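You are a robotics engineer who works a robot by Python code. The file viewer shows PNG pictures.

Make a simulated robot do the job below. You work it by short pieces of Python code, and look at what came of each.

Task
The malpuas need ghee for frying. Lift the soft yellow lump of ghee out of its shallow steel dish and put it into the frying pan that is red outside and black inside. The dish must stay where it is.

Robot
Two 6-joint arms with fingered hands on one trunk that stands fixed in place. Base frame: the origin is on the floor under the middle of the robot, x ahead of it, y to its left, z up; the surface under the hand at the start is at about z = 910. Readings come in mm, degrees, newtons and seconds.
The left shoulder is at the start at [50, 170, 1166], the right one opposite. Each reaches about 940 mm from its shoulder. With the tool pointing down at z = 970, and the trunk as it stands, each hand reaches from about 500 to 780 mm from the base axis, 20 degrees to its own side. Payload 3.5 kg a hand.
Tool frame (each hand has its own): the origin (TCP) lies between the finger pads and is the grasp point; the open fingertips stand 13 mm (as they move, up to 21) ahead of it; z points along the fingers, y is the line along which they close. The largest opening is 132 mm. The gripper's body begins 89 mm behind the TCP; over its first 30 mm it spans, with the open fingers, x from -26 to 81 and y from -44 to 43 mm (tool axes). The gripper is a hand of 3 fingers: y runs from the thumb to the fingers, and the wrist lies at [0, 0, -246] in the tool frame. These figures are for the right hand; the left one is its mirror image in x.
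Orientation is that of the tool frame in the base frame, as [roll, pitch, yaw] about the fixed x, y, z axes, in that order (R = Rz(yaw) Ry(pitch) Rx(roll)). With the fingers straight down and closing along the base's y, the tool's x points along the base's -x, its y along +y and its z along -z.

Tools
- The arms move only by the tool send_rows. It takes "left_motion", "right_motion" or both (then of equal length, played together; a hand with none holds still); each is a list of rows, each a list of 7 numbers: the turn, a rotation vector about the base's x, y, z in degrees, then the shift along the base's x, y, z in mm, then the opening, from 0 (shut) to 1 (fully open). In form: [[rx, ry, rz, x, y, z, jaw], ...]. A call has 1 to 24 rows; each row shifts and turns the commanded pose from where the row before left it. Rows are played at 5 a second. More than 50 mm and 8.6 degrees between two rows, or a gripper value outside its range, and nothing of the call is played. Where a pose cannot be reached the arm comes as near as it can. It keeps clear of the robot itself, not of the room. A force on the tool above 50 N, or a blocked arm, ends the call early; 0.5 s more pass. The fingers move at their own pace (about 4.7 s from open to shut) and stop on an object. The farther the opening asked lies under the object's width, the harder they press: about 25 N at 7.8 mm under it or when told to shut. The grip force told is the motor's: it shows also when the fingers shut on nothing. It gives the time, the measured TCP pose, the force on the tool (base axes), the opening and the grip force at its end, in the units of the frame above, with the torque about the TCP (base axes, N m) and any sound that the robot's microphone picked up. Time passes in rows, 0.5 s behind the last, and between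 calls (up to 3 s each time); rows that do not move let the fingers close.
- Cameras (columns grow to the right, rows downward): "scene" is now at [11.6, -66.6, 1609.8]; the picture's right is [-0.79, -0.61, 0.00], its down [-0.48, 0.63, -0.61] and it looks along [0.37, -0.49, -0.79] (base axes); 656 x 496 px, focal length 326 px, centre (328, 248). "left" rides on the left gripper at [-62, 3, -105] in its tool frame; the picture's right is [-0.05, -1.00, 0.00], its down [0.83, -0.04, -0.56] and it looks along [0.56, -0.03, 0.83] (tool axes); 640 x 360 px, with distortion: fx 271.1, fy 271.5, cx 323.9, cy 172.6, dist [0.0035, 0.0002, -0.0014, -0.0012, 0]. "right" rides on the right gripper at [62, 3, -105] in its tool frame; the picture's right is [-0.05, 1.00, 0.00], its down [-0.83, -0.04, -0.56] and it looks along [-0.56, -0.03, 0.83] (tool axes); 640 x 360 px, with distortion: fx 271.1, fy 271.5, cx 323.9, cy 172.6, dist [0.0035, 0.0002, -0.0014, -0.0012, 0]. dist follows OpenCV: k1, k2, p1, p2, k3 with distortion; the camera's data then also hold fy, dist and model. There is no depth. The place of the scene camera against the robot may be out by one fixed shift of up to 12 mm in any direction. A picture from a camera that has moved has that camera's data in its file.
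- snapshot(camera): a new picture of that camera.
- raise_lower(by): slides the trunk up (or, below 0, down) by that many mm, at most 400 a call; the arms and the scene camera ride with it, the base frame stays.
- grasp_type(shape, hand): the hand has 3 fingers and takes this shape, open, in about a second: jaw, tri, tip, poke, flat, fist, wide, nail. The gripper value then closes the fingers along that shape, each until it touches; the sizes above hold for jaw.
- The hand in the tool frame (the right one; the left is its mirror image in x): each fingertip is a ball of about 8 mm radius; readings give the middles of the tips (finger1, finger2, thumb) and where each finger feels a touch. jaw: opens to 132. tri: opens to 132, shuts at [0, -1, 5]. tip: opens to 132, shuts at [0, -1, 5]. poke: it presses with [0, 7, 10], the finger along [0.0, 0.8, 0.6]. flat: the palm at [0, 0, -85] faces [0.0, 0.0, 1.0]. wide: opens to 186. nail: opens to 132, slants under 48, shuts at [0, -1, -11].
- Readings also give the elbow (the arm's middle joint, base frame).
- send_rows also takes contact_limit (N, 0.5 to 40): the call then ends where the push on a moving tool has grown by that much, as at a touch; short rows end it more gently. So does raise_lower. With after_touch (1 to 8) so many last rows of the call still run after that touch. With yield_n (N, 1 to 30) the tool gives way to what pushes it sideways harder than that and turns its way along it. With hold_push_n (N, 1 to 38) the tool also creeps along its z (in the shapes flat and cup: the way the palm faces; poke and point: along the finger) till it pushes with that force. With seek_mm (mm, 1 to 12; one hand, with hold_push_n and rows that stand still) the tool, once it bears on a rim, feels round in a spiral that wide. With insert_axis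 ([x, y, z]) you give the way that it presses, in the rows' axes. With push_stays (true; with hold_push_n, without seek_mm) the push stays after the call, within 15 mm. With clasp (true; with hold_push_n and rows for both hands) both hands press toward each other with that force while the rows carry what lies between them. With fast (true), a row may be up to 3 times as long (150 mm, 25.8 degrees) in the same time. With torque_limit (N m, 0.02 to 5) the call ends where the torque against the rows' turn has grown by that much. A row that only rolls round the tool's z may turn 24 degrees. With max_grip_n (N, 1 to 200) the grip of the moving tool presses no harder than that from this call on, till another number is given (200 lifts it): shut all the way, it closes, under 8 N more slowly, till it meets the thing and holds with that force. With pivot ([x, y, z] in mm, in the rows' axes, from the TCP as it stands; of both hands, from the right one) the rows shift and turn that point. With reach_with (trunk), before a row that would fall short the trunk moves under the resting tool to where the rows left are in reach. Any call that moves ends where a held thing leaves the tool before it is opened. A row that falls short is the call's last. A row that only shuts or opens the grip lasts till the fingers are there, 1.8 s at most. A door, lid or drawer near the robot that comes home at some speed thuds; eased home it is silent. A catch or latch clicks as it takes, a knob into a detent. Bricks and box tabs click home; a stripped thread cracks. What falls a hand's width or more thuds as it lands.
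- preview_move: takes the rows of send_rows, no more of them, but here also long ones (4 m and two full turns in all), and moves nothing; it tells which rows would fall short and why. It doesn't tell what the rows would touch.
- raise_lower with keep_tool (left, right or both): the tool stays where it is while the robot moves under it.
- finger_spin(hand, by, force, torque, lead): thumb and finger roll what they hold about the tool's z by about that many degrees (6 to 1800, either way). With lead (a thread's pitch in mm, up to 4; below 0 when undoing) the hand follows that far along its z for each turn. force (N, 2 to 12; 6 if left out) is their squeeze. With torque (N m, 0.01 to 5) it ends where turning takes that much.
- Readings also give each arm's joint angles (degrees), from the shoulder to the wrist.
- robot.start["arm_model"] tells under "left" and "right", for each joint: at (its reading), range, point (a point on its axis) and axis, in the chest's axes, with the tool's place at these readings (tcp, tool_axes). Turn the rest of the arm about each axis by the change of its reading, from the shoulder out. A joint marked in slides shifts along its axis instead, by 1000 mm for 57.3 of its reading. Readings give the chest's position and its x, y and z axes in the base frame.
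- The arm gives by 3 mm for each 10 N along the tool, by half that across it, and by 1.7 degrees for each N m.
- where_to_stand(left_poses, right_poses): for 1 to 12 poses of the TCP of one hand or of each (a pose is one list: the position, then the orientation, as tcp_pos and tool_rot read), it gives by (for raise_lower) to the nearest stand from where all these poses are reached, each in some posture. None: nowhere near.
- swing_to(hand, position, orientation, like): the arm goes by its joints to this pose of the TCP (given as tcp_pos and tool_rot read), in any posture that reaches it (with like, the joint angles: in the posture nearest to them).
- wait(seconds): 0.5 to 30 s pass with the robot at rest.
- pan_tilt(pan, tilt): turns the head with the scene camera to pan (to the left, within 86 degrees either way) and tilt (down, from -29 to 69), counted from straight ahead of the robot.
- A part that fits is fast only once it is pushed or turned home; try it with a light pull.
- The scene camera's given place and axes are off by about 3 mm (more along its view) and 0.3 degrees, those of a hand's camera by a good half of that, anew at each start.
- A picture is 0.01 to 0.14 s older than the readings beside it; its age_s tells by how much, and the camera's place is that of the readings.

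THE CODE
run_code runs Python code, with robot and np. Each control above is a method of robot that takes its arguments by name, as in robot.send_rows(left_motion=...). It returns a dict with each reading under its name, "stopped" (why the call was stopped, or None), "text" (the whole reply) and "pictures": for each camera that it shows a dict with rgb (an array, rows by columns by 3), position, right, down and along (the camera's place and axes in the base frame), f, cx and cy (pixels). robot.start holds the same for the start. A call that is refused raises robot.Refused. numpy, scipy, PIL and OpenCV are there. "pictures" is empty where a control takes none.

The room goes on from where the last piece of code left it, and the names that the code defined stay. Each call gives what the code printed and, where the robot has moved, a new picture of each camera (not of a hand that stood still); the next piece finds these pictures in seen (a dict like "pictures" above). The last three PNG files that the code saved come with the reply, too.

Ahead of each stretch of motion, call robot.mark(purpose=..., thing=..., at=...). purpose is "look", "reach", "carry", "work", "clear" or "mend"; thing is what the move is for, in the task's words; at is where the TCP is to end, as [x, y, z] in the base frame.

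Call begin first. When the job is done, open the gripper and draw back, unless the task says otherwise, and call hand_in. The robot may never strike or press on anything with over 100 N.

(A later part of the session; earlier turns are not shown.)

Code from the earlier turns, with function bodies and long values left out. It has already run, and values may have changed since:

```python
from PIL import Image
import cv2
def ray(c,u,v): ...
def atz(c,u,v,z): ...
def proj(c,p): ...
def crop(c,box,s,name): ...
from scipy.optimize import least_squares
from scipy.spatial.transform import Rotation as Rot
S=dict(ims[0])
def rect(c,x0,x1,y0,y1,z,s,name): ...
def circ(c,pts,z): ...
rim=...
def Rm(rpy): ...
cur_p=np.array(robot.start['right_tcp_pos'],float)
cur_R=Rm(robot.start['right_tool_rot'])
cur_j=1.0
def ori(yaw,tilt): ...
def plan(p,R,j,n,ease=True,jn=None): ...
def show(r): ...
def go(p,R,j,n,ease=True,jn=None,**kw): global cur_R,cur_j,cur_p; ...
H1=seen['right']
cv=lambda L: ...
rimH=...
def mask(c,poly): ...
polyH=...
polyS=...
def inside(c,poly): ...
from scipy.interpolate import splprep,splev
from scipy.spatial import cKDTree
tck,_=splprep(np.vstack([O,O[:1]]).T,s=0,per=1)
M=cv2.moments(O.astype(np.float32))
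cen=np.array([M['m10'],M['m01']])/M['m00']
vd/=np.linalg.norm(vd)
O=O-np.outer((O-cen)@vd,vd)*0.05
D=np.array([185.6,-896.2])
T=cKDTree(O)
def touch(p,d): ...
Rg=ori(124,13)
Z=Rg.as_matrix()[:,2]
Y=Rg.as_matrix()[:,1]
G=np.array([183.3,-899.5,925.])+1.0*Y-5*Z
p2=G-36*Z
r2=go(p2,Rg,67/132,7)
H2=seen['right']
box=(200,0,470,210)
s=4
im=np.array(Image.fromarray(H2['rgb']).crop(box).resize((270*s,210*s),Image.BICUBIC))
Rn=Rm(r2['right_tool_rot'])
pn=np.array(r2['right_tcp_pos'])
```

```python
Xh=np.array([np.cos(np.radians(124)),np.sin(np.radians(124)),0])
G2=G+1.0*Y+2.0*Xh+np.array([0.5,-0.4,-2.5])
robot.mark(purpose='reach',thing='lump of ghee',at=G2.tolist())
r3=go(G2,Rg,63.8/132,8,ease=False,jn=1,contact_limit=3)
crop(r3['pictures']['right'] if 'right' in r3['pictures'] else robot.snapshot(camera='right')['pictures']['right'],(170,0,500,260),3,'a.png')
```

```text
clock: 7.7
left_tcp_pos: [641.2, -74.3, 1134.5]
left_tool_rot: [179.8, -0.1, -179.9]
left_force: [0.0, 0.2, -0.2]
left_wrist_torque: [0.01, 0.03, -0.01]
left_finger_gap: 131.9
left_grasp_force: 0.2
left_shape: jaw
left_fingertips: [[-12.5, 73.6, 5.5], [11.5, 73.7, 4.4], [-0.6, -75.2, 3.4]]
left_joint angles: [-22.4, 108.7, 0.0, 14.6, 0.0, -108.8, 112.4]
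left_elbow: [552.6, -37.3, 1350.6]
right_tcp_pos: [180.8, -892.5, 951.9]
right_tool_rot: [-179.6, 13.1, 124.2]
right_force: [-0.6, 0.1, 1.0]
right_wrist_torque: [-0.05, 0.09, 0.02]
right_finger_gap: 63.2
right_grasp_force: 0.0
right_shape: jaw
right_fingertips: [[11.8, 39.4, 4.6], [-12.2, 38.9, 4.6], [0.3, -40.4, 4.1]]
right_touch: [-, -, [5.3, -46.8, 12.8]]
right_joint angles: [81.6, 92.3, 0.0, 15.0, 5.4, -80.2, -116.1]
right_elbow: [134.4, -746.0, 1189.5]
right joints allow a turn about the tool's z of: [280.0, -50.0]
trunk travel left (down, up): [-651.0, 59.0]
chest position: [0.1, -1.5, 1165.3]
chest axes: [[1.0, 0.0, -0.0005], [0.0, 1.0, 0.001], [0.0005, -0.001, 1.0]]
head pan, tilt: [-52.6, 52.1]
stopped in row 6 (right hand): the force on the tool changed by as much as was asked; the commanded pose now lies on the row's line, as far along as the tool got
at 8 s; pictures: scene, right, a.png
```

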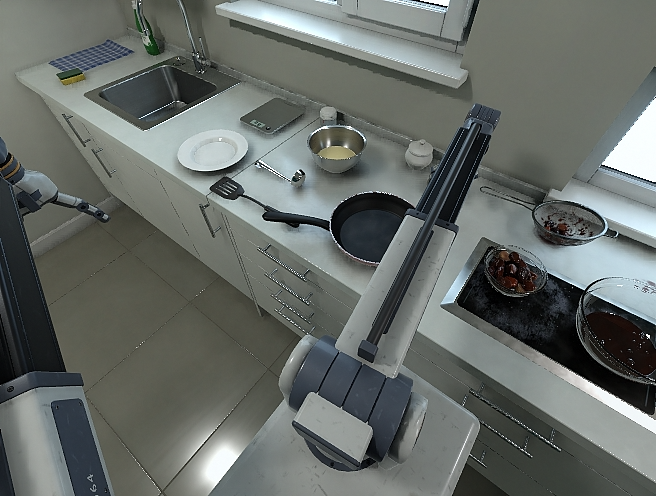

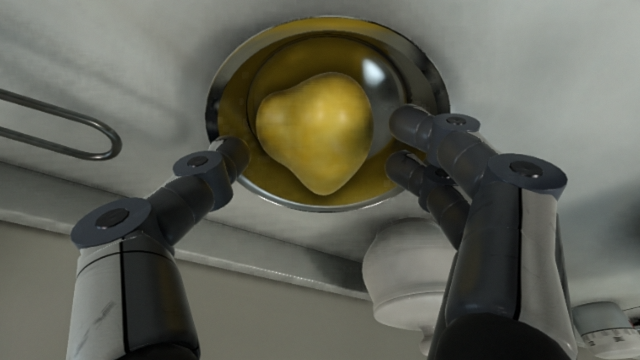

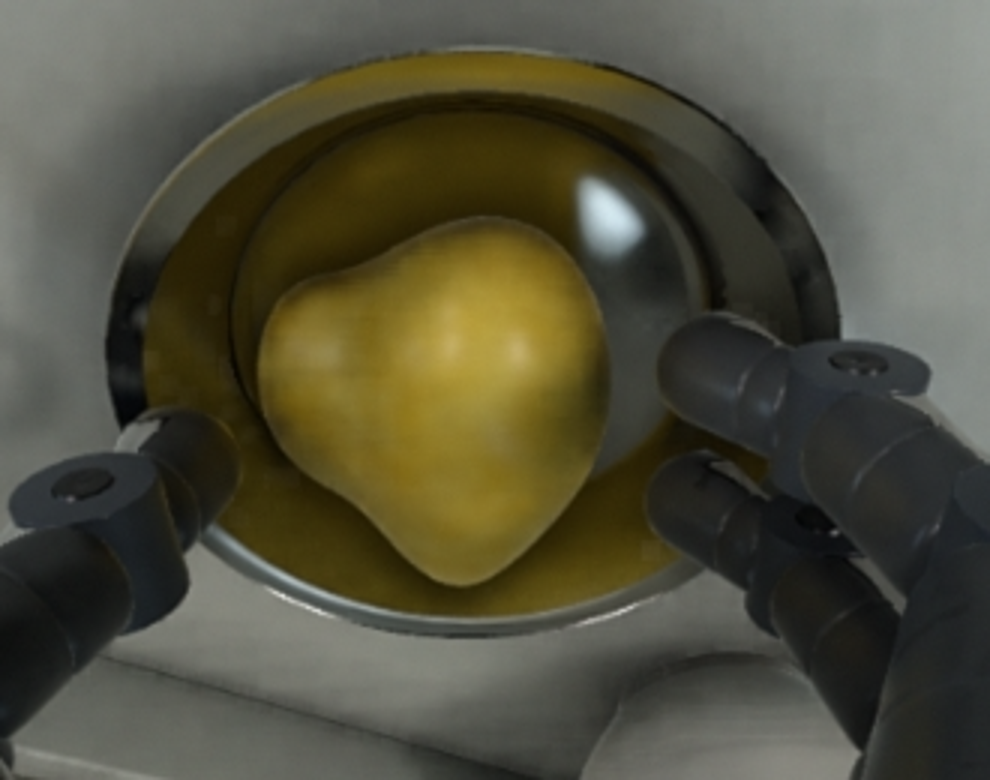

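```python
H3=seen['right']
Rn=Rm(r3['right_tool_rot']); pn=np.array(r3['right_tcp_pos'])
print('touch',pn+Rn.apply([5.3,-46.8,12.8]))
rim2=[(200+u/4-.5,v/4-.5) for u,v in [(80,420),(110,280),(200,165),(350,72),(530,38),(700,62),(850,160),(945,290),(972,410),(780,690),(680,757),(520,785),(350,757),(200,660)]]
rim3=[(170+u/3-.5,v/3-.5) for u,v in [(106,350),(125,245),(200,145),(330,70),(480,45),(620,70),(740,145),(820,250),(840,320),(690,578),(610,618),(470,638),(330,617),(220,562)]]
for z in (928,932,936,940,944): print(z,circ(H1,rimH,z),circ(H2,rim2,z),circ(H3,rim3,z))
def tri(L):
    A=np.zeros((3,3));b=np.zeros(3)
    for c,u,v in L:
        o,d=ray(c,u,v);M=np.eye(3)-np.outer(d,d);A+=M;b+=M@o
    return np.linalg.solve(A,b)
for i,h in enumerate((H1,H2,H3)): rect(h,60,265,-1000,-825,936,3,f't{i}.jpg')
Image.fromarray(np.hstack([np.array(Image.open(f't{i}.jpg')) for i in range(3)])).save('a.png')
crop(H3,(170,100,300,220),8,'b.png')
```

```text
touch [ 140.70716664 -916.92380712  938.55037983]
928 (array([ 188.8, -899.4,   61. ]), np.float64(0.45)) (array([ 188.4, -899.5,   61.3]), np.float64(1.11)) (array([ 188.7, -904.9,   63.7]), np.float64(0.36))
932 (array([ 187.3, -897.5,   59.8]), np.float64(0.44)) (array([ 186.7, -897. ,   59.4]), np.float64(1.08)) (array([ 186.8, -901.9,   61.5]), np.float64(0.34))
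936 (array([ 185.9, -895.6,   58.5]), np.float64(0.43)) (array([ 185. , -894.4,   57.5]), np.float64(1.04)) (array([ 184.9, -899. ,   59.2]), np.float64(0.33))
940 (array([ 184.4, -893.7,   57.2]), np.float64(0.42)) (array([ 183.2, -891.9,   55.5]), np.float64(1.01)) (array([ 183. , -896. ,   56.9]), np.float64(0.32))
944 (array([ 183. , -891.8,   56. ]), np.float64(0.41)) (array([ 181.5, -889.3,   53.6]), np.float64(0.97)) (array([ 181.2, -893.1,   54.6]), np.float64(0.31))
at 8 s; pictures: a.png, b.png
```

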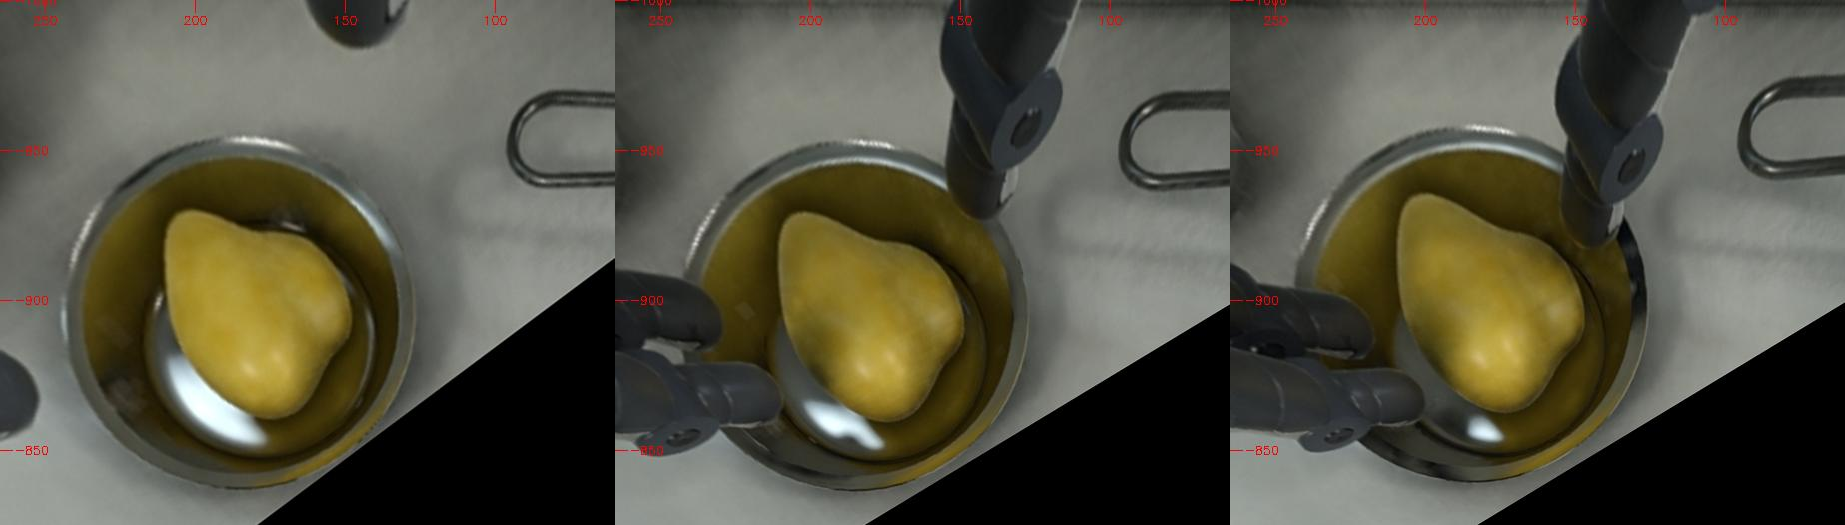

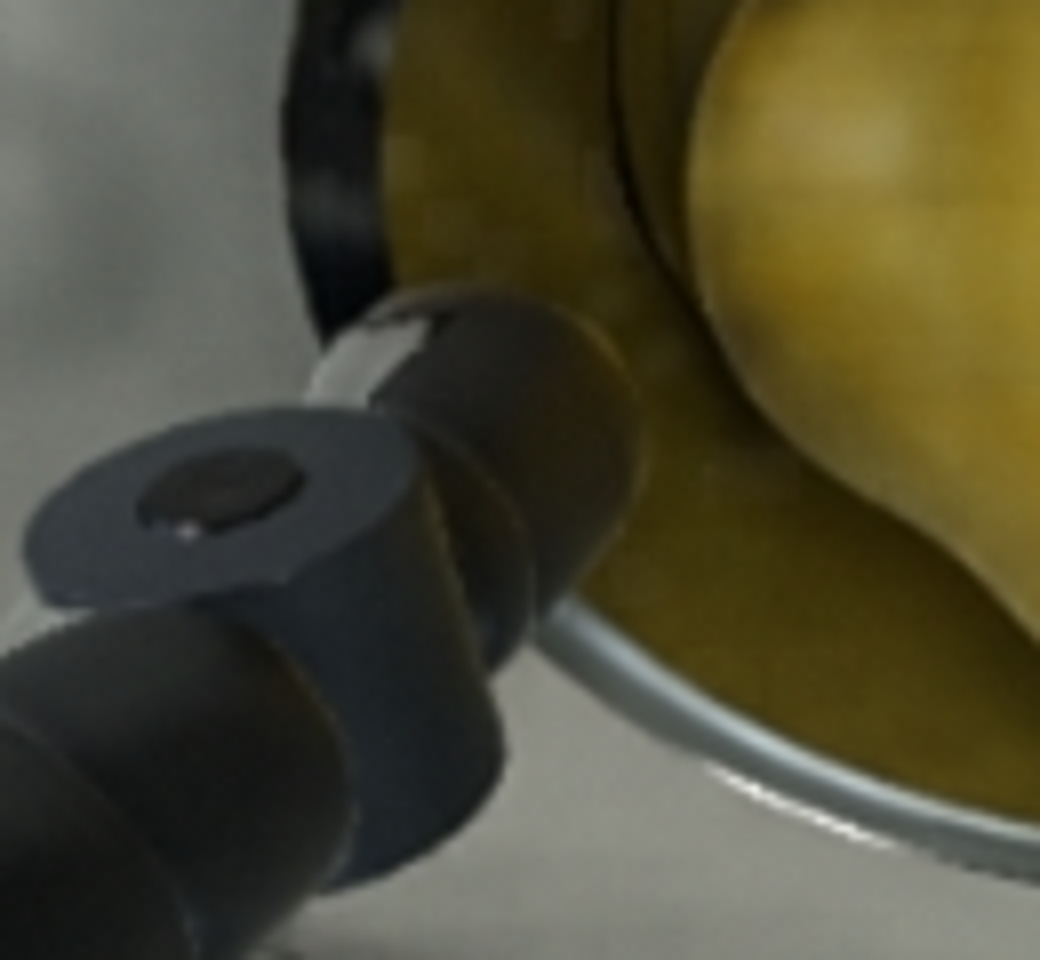

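```python
for h in (H1,H2,r2['pictures'].get('right'),H3,r3['pictures'].get('right')):
    if h is not None: print(h['position'],h['right'],h['along'],h['age_s'])
for i,h in enumerate((H1,H2,H3)):
    im=np.clip((h['rgb']/255.)**0.7*255,0,255).astype(np.uint8)
    Image.fromarray(im).resize((1920,1080),Image.BICUBIC).save(f'v{i}.png')
```

```text
[ 119.1 -807.6 1120.6] [0.7991 0.6011 0.0129] [ 0.4516 -0.5861 -0.6728] 0.042
[ 134.1 -818.9 1054.5] [0.8547 0.5189 0.0085] [ 0.383  -0.6197 -0.6851] 0.035
[ 136.2 -822.1 1040.2] [0.855  0.5187 0.0037] [ 0.3809 -0.623  -0.6832] 0.034
at 8 s; pictures: v0.png, v1.png, v2.png
```

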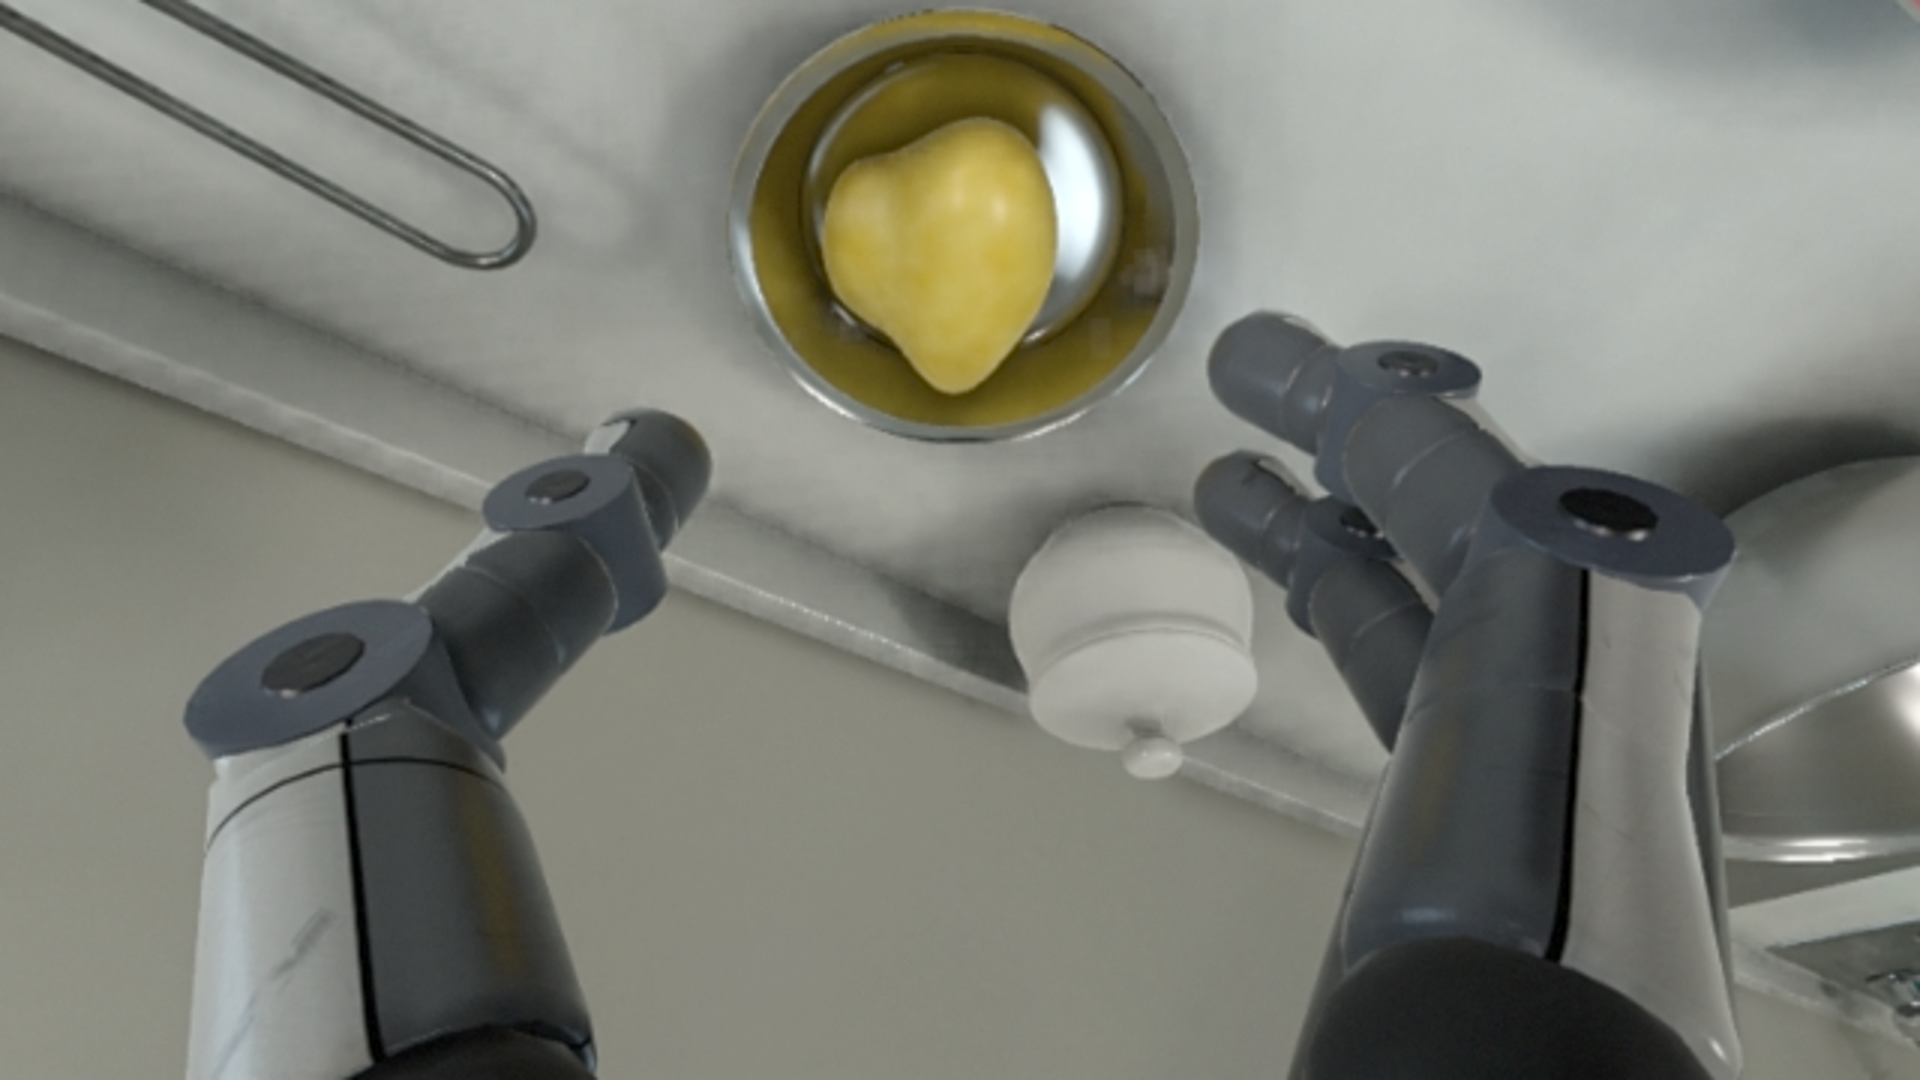

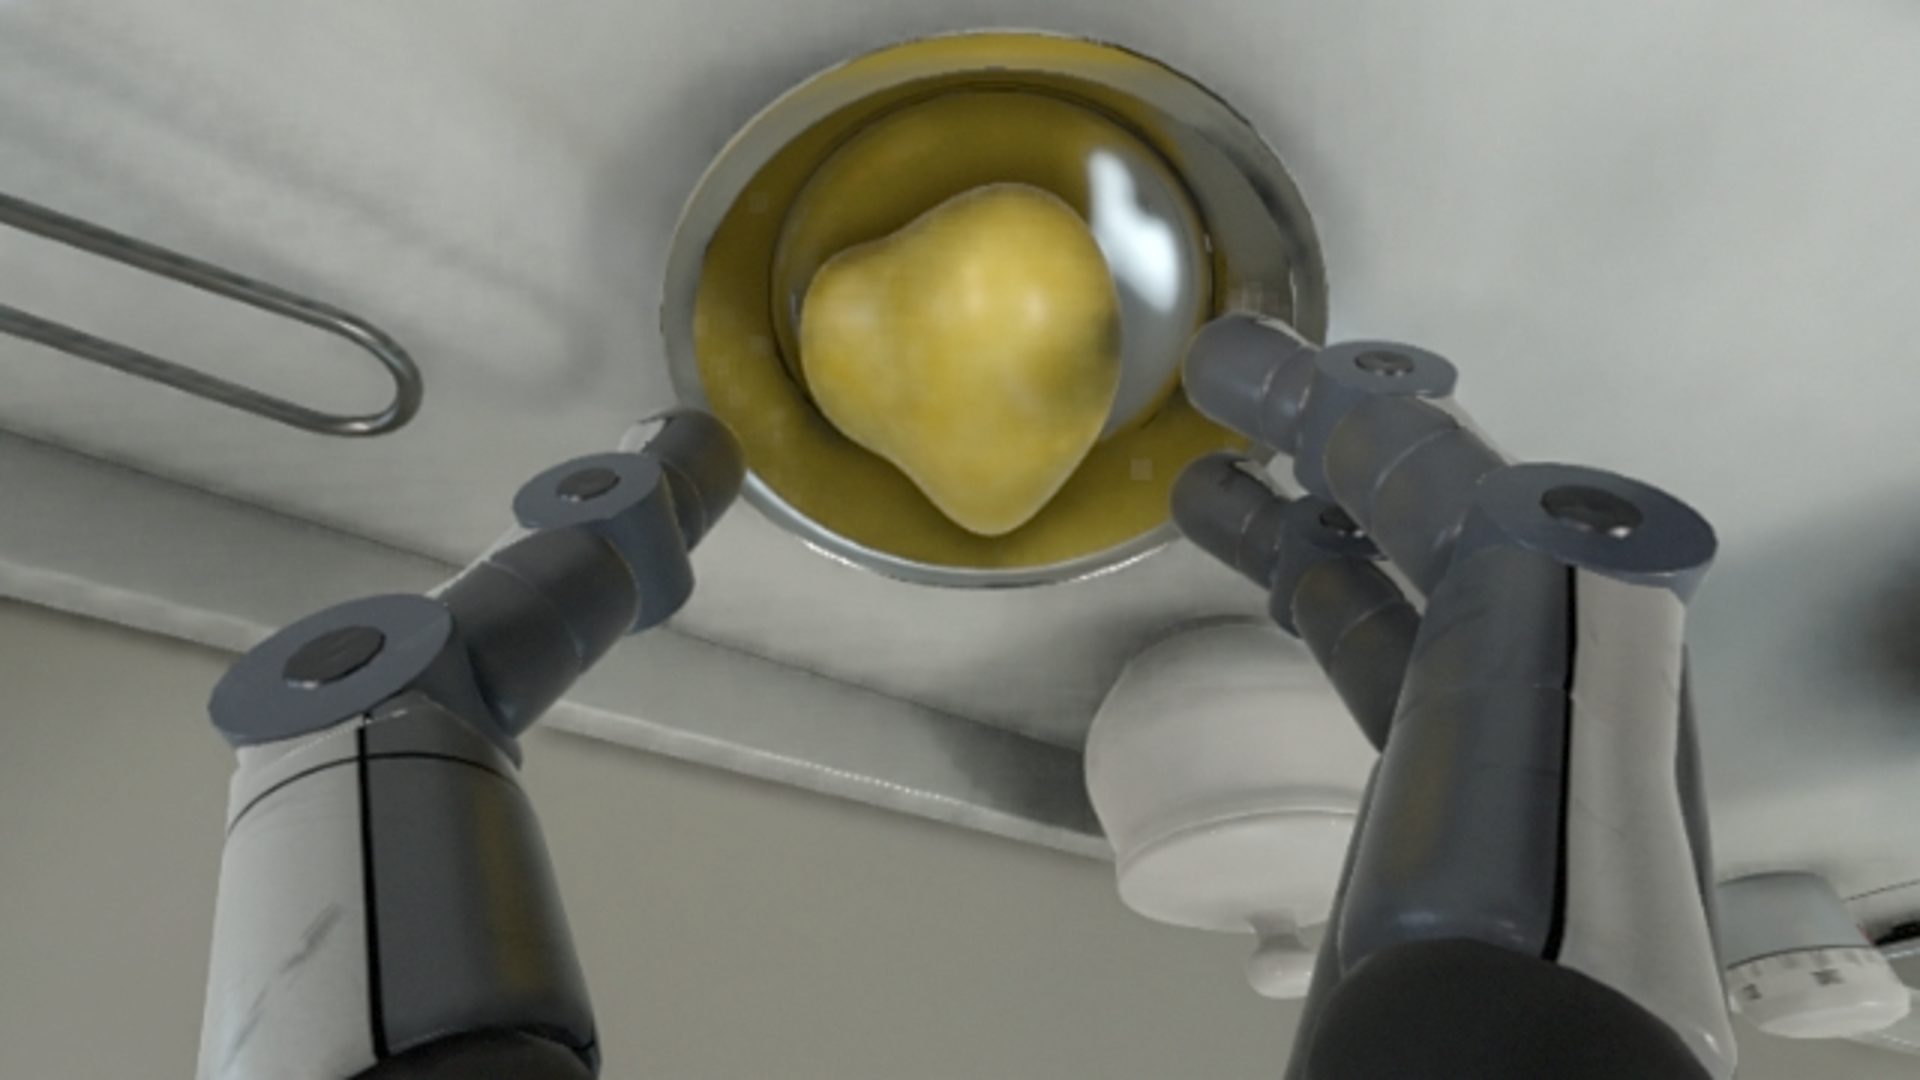

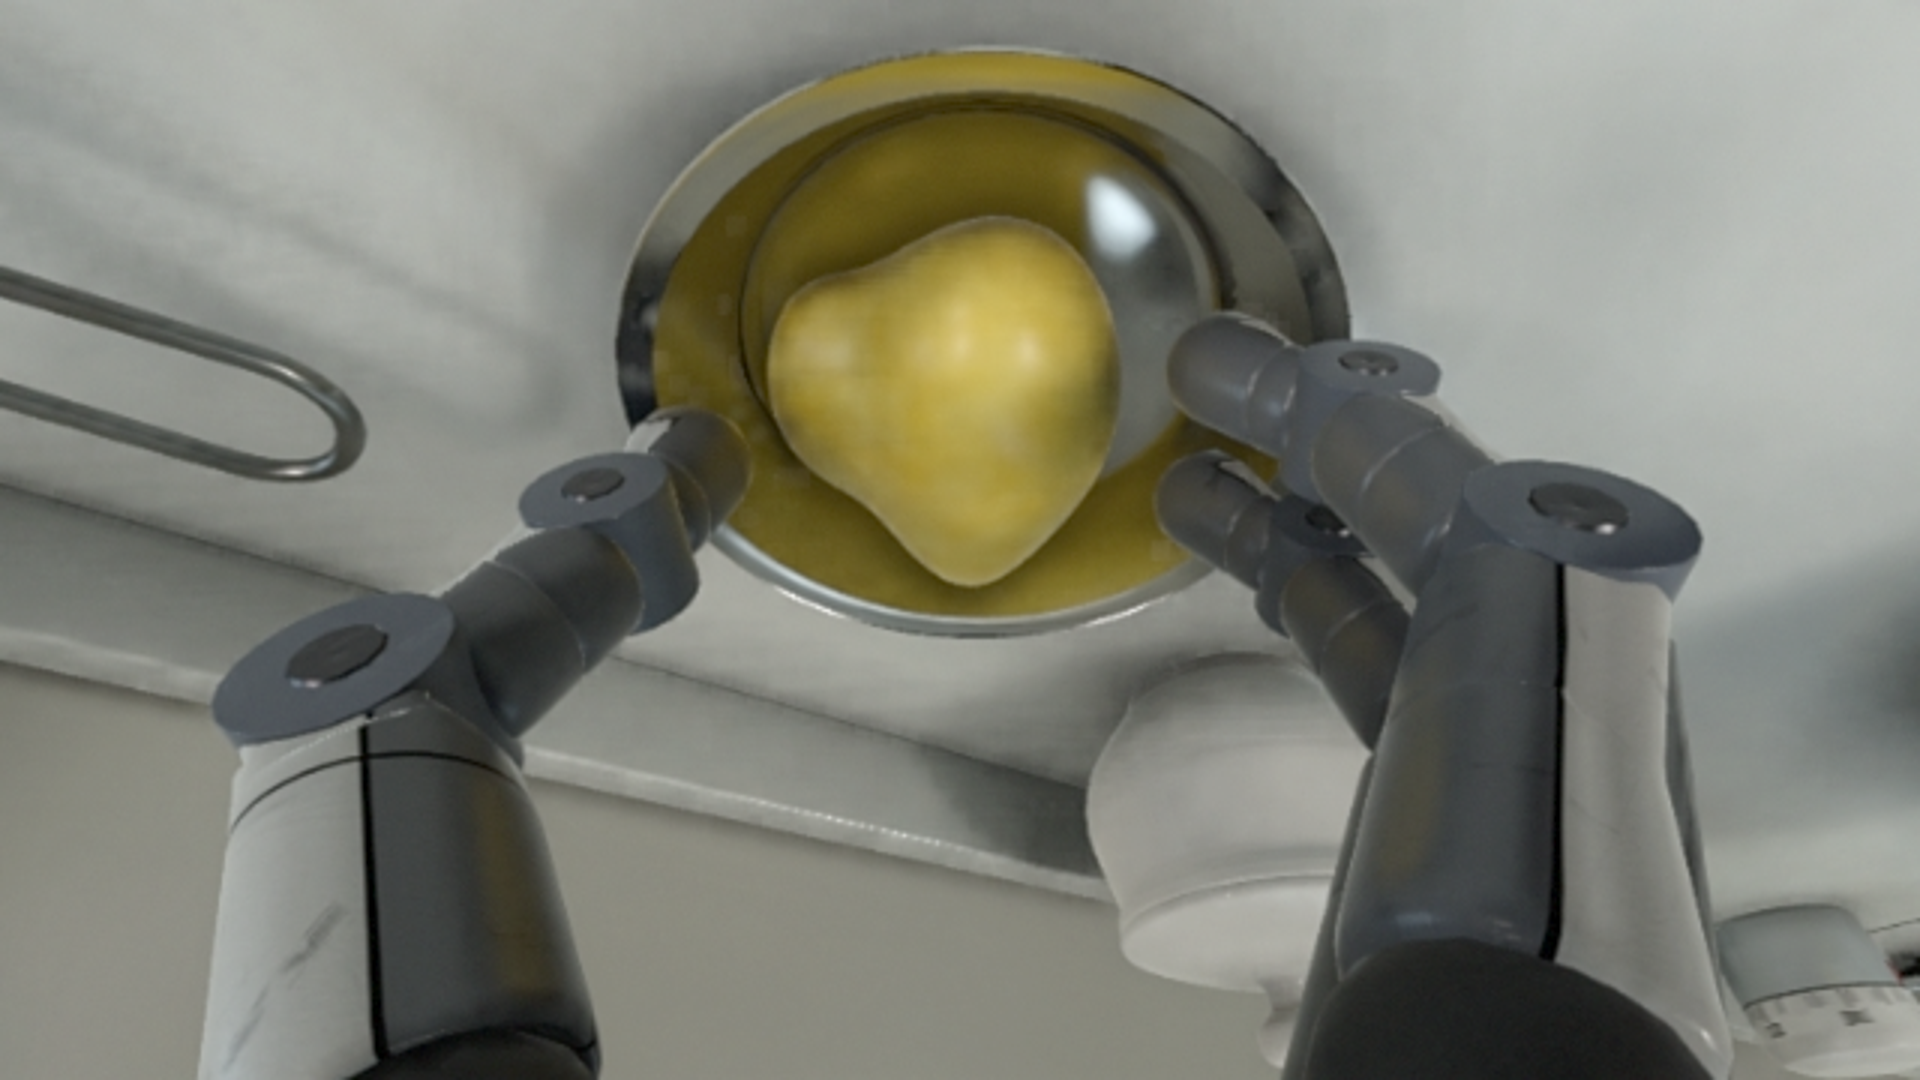

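```python
c3=lambda L:[(u/3-.5,v/3-.5) for u,v in L]
top=[c3([(0,335),(1355,838)]),c3([(0,596),(1100,858)]),c3([(0,660),(1110,903)])]
bot=[c3([(0,187),(570,448)]),c3([(0,427),(1080,750)]),c3([(0,482),(1085,787)])]
rims=[rimH,rim2,rim3]; Hs=[H1,H2,H3]
def adj(c,d):
    R=Rot.from_rotvec(d[3:],degrees=True); o=dict(c); o['position']=c['position']+d[:3]
    for k in ('right','down','along'): o[k]=R.apply(c[k])
    return o
def res(x,use3=True):
    cs=[adj(h,x[6*i:6*i+6]) for i,h in enumerate(Hs+[S])]
    cx,cy,cz,r,ty,tz,by=x[24:31]; out=list(x[:18]/np.tile([1,1,1,.3,.3,.3],3))+list(x[18:24]/[6,6,6,.3,.3,.3])
    for i in range(3):
        if i<2 or use3: out+=[(np.linalg.norm(atz(cs[i],u,v,cz)[:2]-[cx,cy])-r)/.7 for u,v in rims[i]]
        out+=[(atz(cs[i],u,v,tz)[1]-ty)/2 for u,v in top[i]]+[(atz(cs[i],u,v,x[31])[1]-by)/2 for u,v in bot[i]]
    out+=[(np.linalg.norm(atz(cs[3],u,v,cz)[:2]-[cx,cy])-r)/1.5 for u,v in rim]
    return out
for use3 in (False,True):
    f=least_squares(res,np.r_[np.zeros(24),185,-895,936,58,-1050,950,-1036,910],args=(use3,))
    print(f.cost,f.x[:24].reshape(4,6).round(2),f.x[24:].round(1))
    cs=[adj(h,f.x[6*i:6*i+6]) for i,h in enumerate(Hs+[S])]
    print([circ(cs[i],rims[i],f.x[26]) for i in range(3)])
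```

```text
25.606136316247035 [[ 0.18 -0.19 -0.65  0.05  0.05 -0.05]
 [-0.13  0.01  1.01 -0.05 -0.06  0.01]
 [ 0.    0.2  -0.35  0.16  0.04  0.01]
 [-1.77 -0.4  -0.26 -0.02  0.22 -0.07]] [  185.6  -895.5   935.6    58.3 -1049.2   944.2 -1042.6   907.7]
[(array([ 185.6, -895.5,   58.3]), np.float64(0.43)), (array([ 185.6, -895.5,   58.2]), np.float64(1.06)), (array([ 184.7, -898.2,   59. ]), np.float64(0.32))]
30.39553097466084 [[-0.07 -0.36 -0.54 -0.08  0.1  -0.11]
 [-0.47 -0.81  1.46  0.07 -0.05 -0.07]
 [ 0.6   1.21 -0.91  0.17  0.02  0.11]
 [-1.93 -1.58 -0.29 -0.02  0.23 -0.08]] [  184.9  -896.    936.4    58.2 -1056.1   940.5 -1050.5   902.2]
[(array([ 185. , -896. ,   58.2]), np.float64(0.42)), (array([ 185. , -895.8,   58. ]), np.float64(1.04)), (array([ 184.9, -896.1,   58.2]), np.float64(0.32))]
at 8 s; pictures: none, as the robot has not moved
```

```python
poly2=[(200+u/4-.5,v/4-.5) for u,v in [(267,450),(275,390),(310,343),(385,315),(460,268),(540,243),(610,265),(665,325),(694,420),(692,510),(665,595),(610,665),(560,704),(520,714),(480,700),(430,655),(390,615),(320,575),(280,520)]]
poly3=[(170+u/3-.5,v/3-.5) for u,v in [(257,375),(267,320),(298,283),(360,266),(420,233),(485,216),(545,232),(590,285),(610,360),(604,430),(580,495),(535,550),(495,578),(460,587),(425,572),(385,535),(350,500),(295,468),(267,425)]]
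polys=[polyH,poly2,poly3,polyS]
N=3000; k=np.arange(N)+.5; zz=1-2*k/N; ph=k*np.pi*(1+5**.5); U=np.c_[np.sqrt(1-zz**2)*np.cos(ph),np.sqrt(1-zz**2)*np.sin(ph),zz]
from scipy.special import lpmv
B=[];L=[]
for l in range(7):
    for m in range(-l,l+1):
        b=lpmv(abs(m),l,zz)*(np.cos(m*ph) if m>=0 else np.sin(-m*ph)); B.append(b/np.sqrt((b**2).mean())); L.append(l)
B=np.array(B).T; L=np.array(L)
def dense(p):
    p=np.array(p);t,_=splprep(np.vstack([p,p[:1]]).T,s=0,per=1);return np.array(splev(np.linspace(0,1,400),t)).T
c0=np.array([181,-897,930.]); ang=np.linspace(-np.pi,np.pi,36,endpoint=False)
obs=[]
for c,p in zip(cs,polys):
    q=dense(p)-proj(c,c0); obs.append((np.arctan2(q[:,1],q[:,0]),np.linalg.norm(q,axis=1)))
def pts(w): return c0+U*np.array([1,1,.7])*(27+B@w)[:,None]
def res2(w,floor):
    Q=pts(w); out=list(w*(np.maximum(L,1.5)**2)/12)+[(Q[:,2].min()-floor)/.7]
    for i,c in enumerate(cs):
        q=proj(c,Q)-proj(c,c0); a=np.arctan2(q[:,1],q[:,0]); e=np.linalg.norm(q,axis=1)-np.interp(a,*obs[i],period=2*np.pi)
        b=((a+np.pi)/(2*np.pi)*36).astype(int)%36; m=np.full(36,-99.); np.maximum.at(m,b,e)
        out+=list(m/(1.2 if i<3 else .7))
    return out
f2=least_squares(res2,np.zeros(len(L)),args=(912,),max_nfev=60); Q=pts(f2.x); print(f2.cost,Q.min(0),Q.max(0))
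rr=(27+B@f2.x)**3; com=c0+((Q-c0)*.75*rr[:,None]).sum(0)/rr.sum(); print('com',com,'vol',rr.mean()*4/3*np.pi*.7/1000)
D=np.array([185,-896.])
im=np.full((900,1500,3),255,np.uint8)
a=(Q[:,:2]-D)@Y[:2]; b=(Q[:,:2]-D)@Xh[:2]
for i in np.argsort(Q[:,2]):
    col=cv2.applyColorMap(np.uint8([[np.clip((Q[i,2]-910)*6,0,255)]]),cv2.COLORMAP_JET)[0,0][::-1].tolist()
    cv2.circle(im,(int(380+6*a[i]),int(450-6*b[i])),5,col,-1)
    if abs(b[i])<4: cv2.circle(im,(int(1120+6*a[i]),int(350-6*(Q[i,2]-910))),3,col,-1)
    if abs(a[i])<4: cv2.circle(im,(int(1120+6*b[i]),int(800-6*(Q[i,2]-910))),3,col,-1)
for r in (43,52): cv2.circle(im,(380,450),r*6,(0,0,0))
for v0 in (350,800): cv2.polylines(im,[np.array([(1120+6*y,v0-6*(z-910)) for y,z in [(-58,936),(-52,935),(-43,916),(-38,912),(38,912),(43,916),(52,935),(58,936)]])],False,(0,0,0))
Image.fromarray(im).save('a.png')
T=cKDTree(Q)
for zc in (940,936,932,928,924):
    o=[]
    for xo,sg,dz in ((0,-1,1),(12,1,-2.7),(-12,1,2.7)):
        for s in np.arange(60,0,-.25):
            q=np.r_[D,zc+dz]+Xh*xo+Y*sg*s; d,i=T.query(q)
            if d<8: o.append((s,round(np.degrees(np.arcsin((q-Q[i])[2]/d))))); break
    print(zc,o)
print('tcp rel',(pn[:2]-D)@Xh[:2],(pn[:2]-D)@Y[:2])
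```

```text
39.81285185985344 [ 148.94147734 -929.34075342  911.99778728] [ 210.24830326 -861.33636551  947.97618662]
com [ 180.67134335 -898.55281854  930.63139629] vol 70.47012032094867
940 [(np.float64(35.5), 53), (np.float64(29.75), 16), (np.float64(26.25), 31)]
936 [(np.float64(39.75), 41), (np.float64(30.25), 1), (np.float64(28.0), 16)]
932 [(np.float64(42.5), 24), (np.float64(29.75), -14), (np.float64(28.5), -4)]
928 [(np.float64(44.0), 11), (np.float64(28.0), -28), (np.float64(28.25), -11)]
924 [(np.float64(44.5), -8), (np.float64(25.25), -38), (np.float64(27.25), -21)]
tcp rel 5.250241698519776 -1.5247826425835527
at 8 s; pictures: a.png
```

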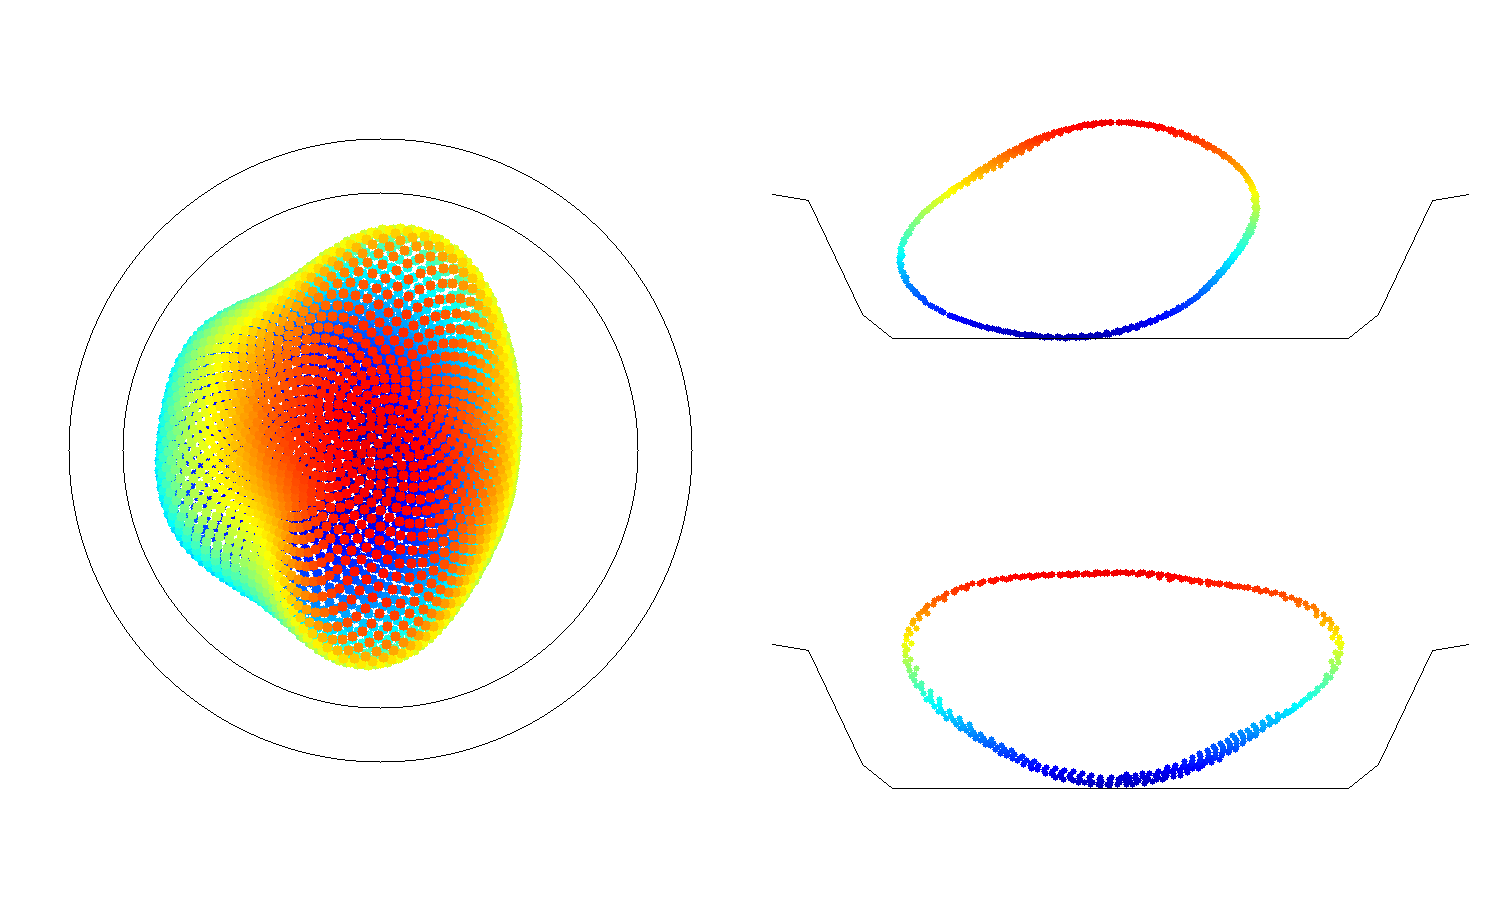

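```python
def rel(x,y,z): return np.r_[D,z]+Xh*x+Y*y
def via(W,**kw):
    global cur_p,cur_R,cur_j
    rows=[]
    for p,R,j,n in W:
        rows+=plan(p,R,j,n,False,1); cur_p,cur_R,cur_j=np.array(p,float),R,j
    r=robot.send_rows(right_motion=rows,**kw)
    if r['stopped']: cur_p=np.array(r['right_tcp_pos'],float); cur_R=Rm(r['right_tool_rot'])
    rep(r); return r
def rep(r):
    print('\n'.join(l for l in r['text'].split('\n') if not l.startswith(('left','chest','head','trunk'))))
    Rn=Rm(r['right_tool_rot']); pn=np.array(r['right_tcp_pos'])
    for nm in ('right_fingertips','right_touch'):
        for t in (r.get(nm) or []):
            try:
                q=pn+Rn.apply(np.array(t,float)); print(nm,'X %.1f Y %.1f z %.1f r %.1f'%((q[:2]-D)@Xh[:2],(q[:2]-D)@Y[:2],q[2],np.linalg.norm(q[:2]-D)))
            except Exception: pass
cur_R=Rg
Rr=Rot.from_rotvec(-3*Xh,degrees=True)*Rg
robot.mark(purpose='reach',thing='lump of ghee',at=rel(0,1,935).tolist())
r4=via([(rel(4.5,1,952.8),Rg,60/132,1),(rel(1.5,1,941),Rr,60/132,4),(rel(0,1,934.5),Rr,56.8/132,4)],contact_limit=2.5,max_grip_n=4)
crop(robot.snapshot(camera='right')['pictures']['right'],(170,0,500,260),3,'a.png')
```

```text
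clock: 9.0
right_tcp_pos: [183.1, -891.9, 951.2]
right_tool_rot: [179.0, 12.7, 123.9]
right_force: [-0.6, 0.1, 0.0]
right_wrist_torque: [-0.03, 0.01, 0.0]
right_finger_gap: 59.1
right_grasp_force: 0.0
right_shape: jaw
right_fingertips: [[11.1, 37.0, 4.7], [-12.4, 37.3, 4.7], [-0.6, -39.1, 3.4]]
right_joint angles: [81.7, 92.3, 0.0, 15.2, 6.5, -81.1, -116.1]
right_elbow: [136.0, -747.6, 1190.0]
right joints allow a turn about the tool's z of: [280.0, -50.0]
stopped in row 4 (right hand): the force on the tool changed by as much as was asked; the commanded pose now lies on the row's line, as far along as the tool got
right_fingertips X 14.3 Y 37.8 z 944.8 r 40.4
right_fingertips X -8.6 Y 38.1 z 950.0 r 39.0
right_fingertips X 3.0 Y -38.3 z 947.3 r 38.4
at 9 s; pictures: scene, right, a.png
```

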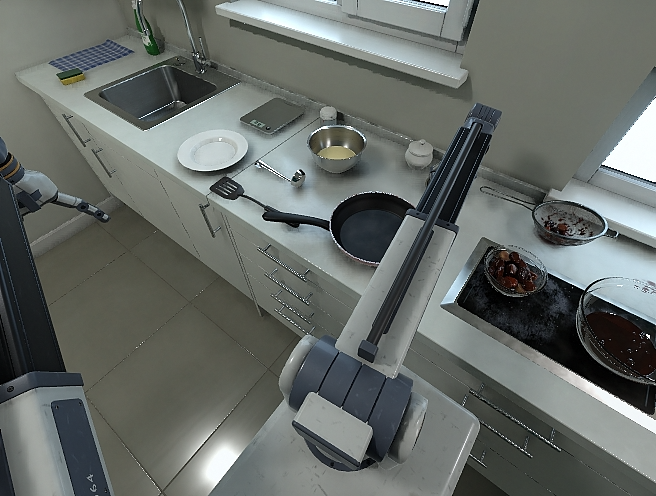

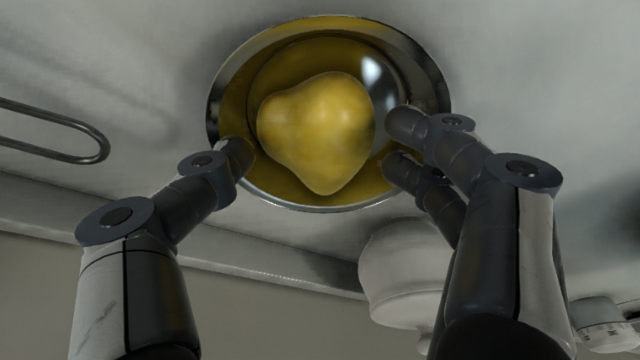

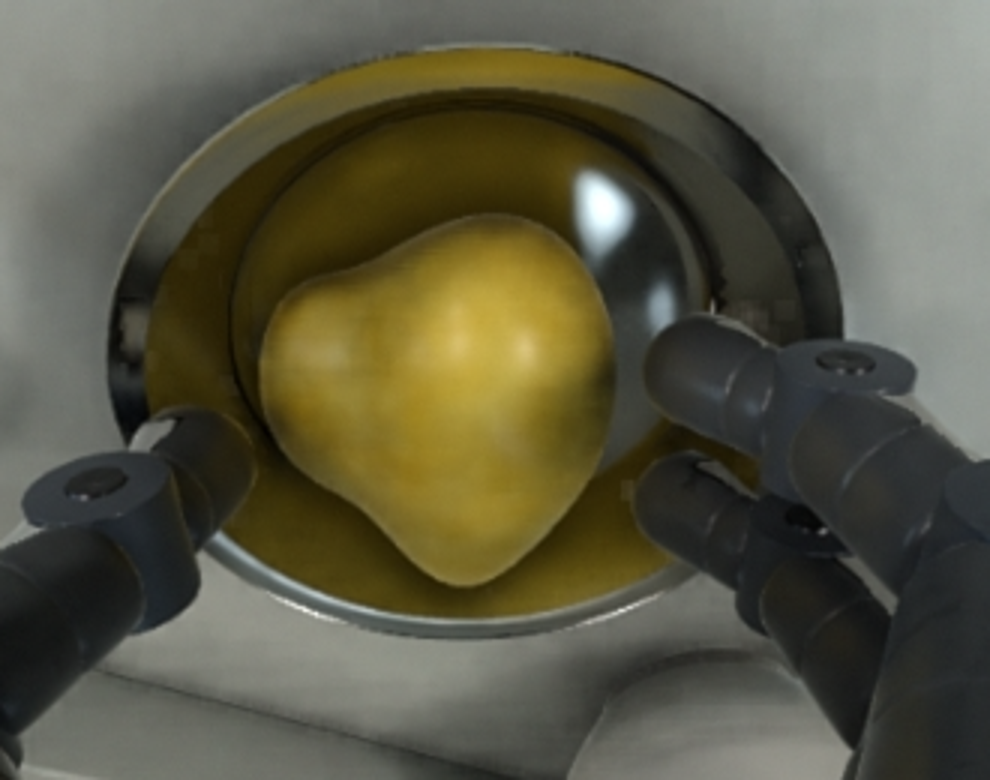

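```python
H4=seen['right']
rim4=[(170+u/3-.5,v/3-.5) for u,v in [(108,360),(125,255),(200,147),(330,68),(480,41),(620,65),(740,138),(822,245),(843,320),(690,580),(610,620),(470,640),(330,618),(220,566)]]
print(circ(H4,rim4,935.6),circ(H3,rim3,935.6),circ(H2,rim2,935.6),circ(H1,rimH,935.6))
print(r4.keys()); print(r3['stopped'],r4['stopped'])
for i,h in enumerate((H2,H3,H4)): rect(h,60,265,-1000,-825,936,3,f't{i}.jpg')
Image.fromarray(np.hstack([np.array(Image.open(f't{i}.jpg')) for i in range(3)])).save('a.png')
```

```text
(array([ 188.1, -895.8,   58.6]), np.float64(0.51)) (array([ 185.1, -899.2,   59.4]), np.float64(0.33)) (array([ 185.1, -894.7,   57.7]), np.float64(1.05)) (array([ 186. , -895.8,   58.6]), np.float64(0.43))
dict_keys(['stopped', 'text', 'clock', 'left_tcp_pos', 'left_tool_rot', 'left_force', 'left_wrist_torque', 'left_finger_gap', 'left_grasp_force', 'left_shape', 'left_fingertips', 'left_joint angles', 'left_elbow', 'right_tcp_pos', 'right_tool_rot', 'right_force', 'right_wrist_torque', 'right_finger_gap', 'right_grasp_force', 'right_shape', 'right_fingertips', 'right_joint angles', 'right_elbow', "right joints allow a turn about the tool's z of", 'trunk travel left (down, up)', 'chest position', 'chest axes', 'head pan, tilt', 'stopped in row 4 (right hand)', 'pictures'])
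stopped in row 6 (right hand): the force on the tool changed by as much as was asked; the commanded pose now lies on the row's line, as far along as the tool got stopped in row 4 (right hand): the force on the tool changed by as much as was asked; the commanded pose now lies on the row's line, as far along as the tool got
at 9 s; pictures: a.png
```

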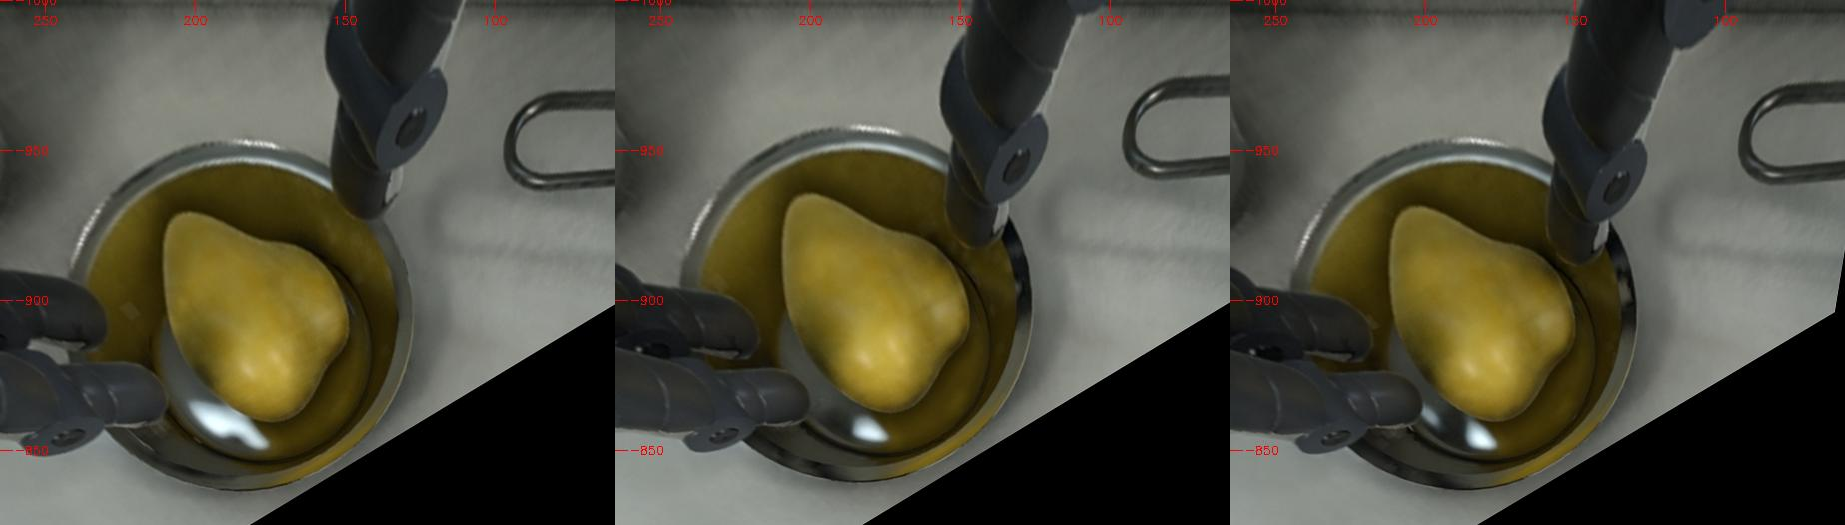

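```python
D=np.array([187.8,-895.8])
r5=via([(rel(3.5,-0.3,951.2),cur_R,55.8/132,1),(rel(0,0.3,935),Rr,55.8/132,7)],contact_limit=4)
crop(robot.snapshot(camera='right')['pictures']['right'],(170,0,500,260),3,'a.png')
```

```text
clock: 11.4
right_tcp_pos: [188.4, -894.6, 937.5]
right_tool_rot: [176.9, 13.3, 123.4]
right_force: [0.8, 1.2, 3.0]
right_wrist_torque: [-0.02, 0.05, 0.01]
right_finger_gap: 55.6
right_grasp_force: 0.0
right_shape: jaw
right_fingertips: [[12.7, 36.8, 5.2], [-12.0, 36.5, 5.3], [0.1, -37.0, 3.9]]
right_touch: [[15.2, 49.0, -1.6], -, [4.9, -44.9, 6.5]]
right_joint angles: [82.1, 91.0, 0.0, 15.5, 8.5, -80.4, -116.5]
right_elbow: [131.0, -752.9, 1174.6]
right joints allow a turn about the tool's z of: [280.0, -50.0]
stopped in row 8 (right hand): the force on the tool changed by as much as was asked; the commanded pose now lies on the row's line, as far along as the tool got
right_fingertips X 11.9 Y 38.3 z 931.5 r 40.1
right_fingertips X -12.2 Y 37.8 z 937.0 r 39.7
right_fingertips X -0.2 Y -35.6 z 931.7 r 35.6
right_touch X 15.9 Y 50.2 z 938.1 r 52.6
right_touch X 3.8 Y -43.3 z 927.7 r 43.5
at 11 s; pictures: scene, right, a.png
```

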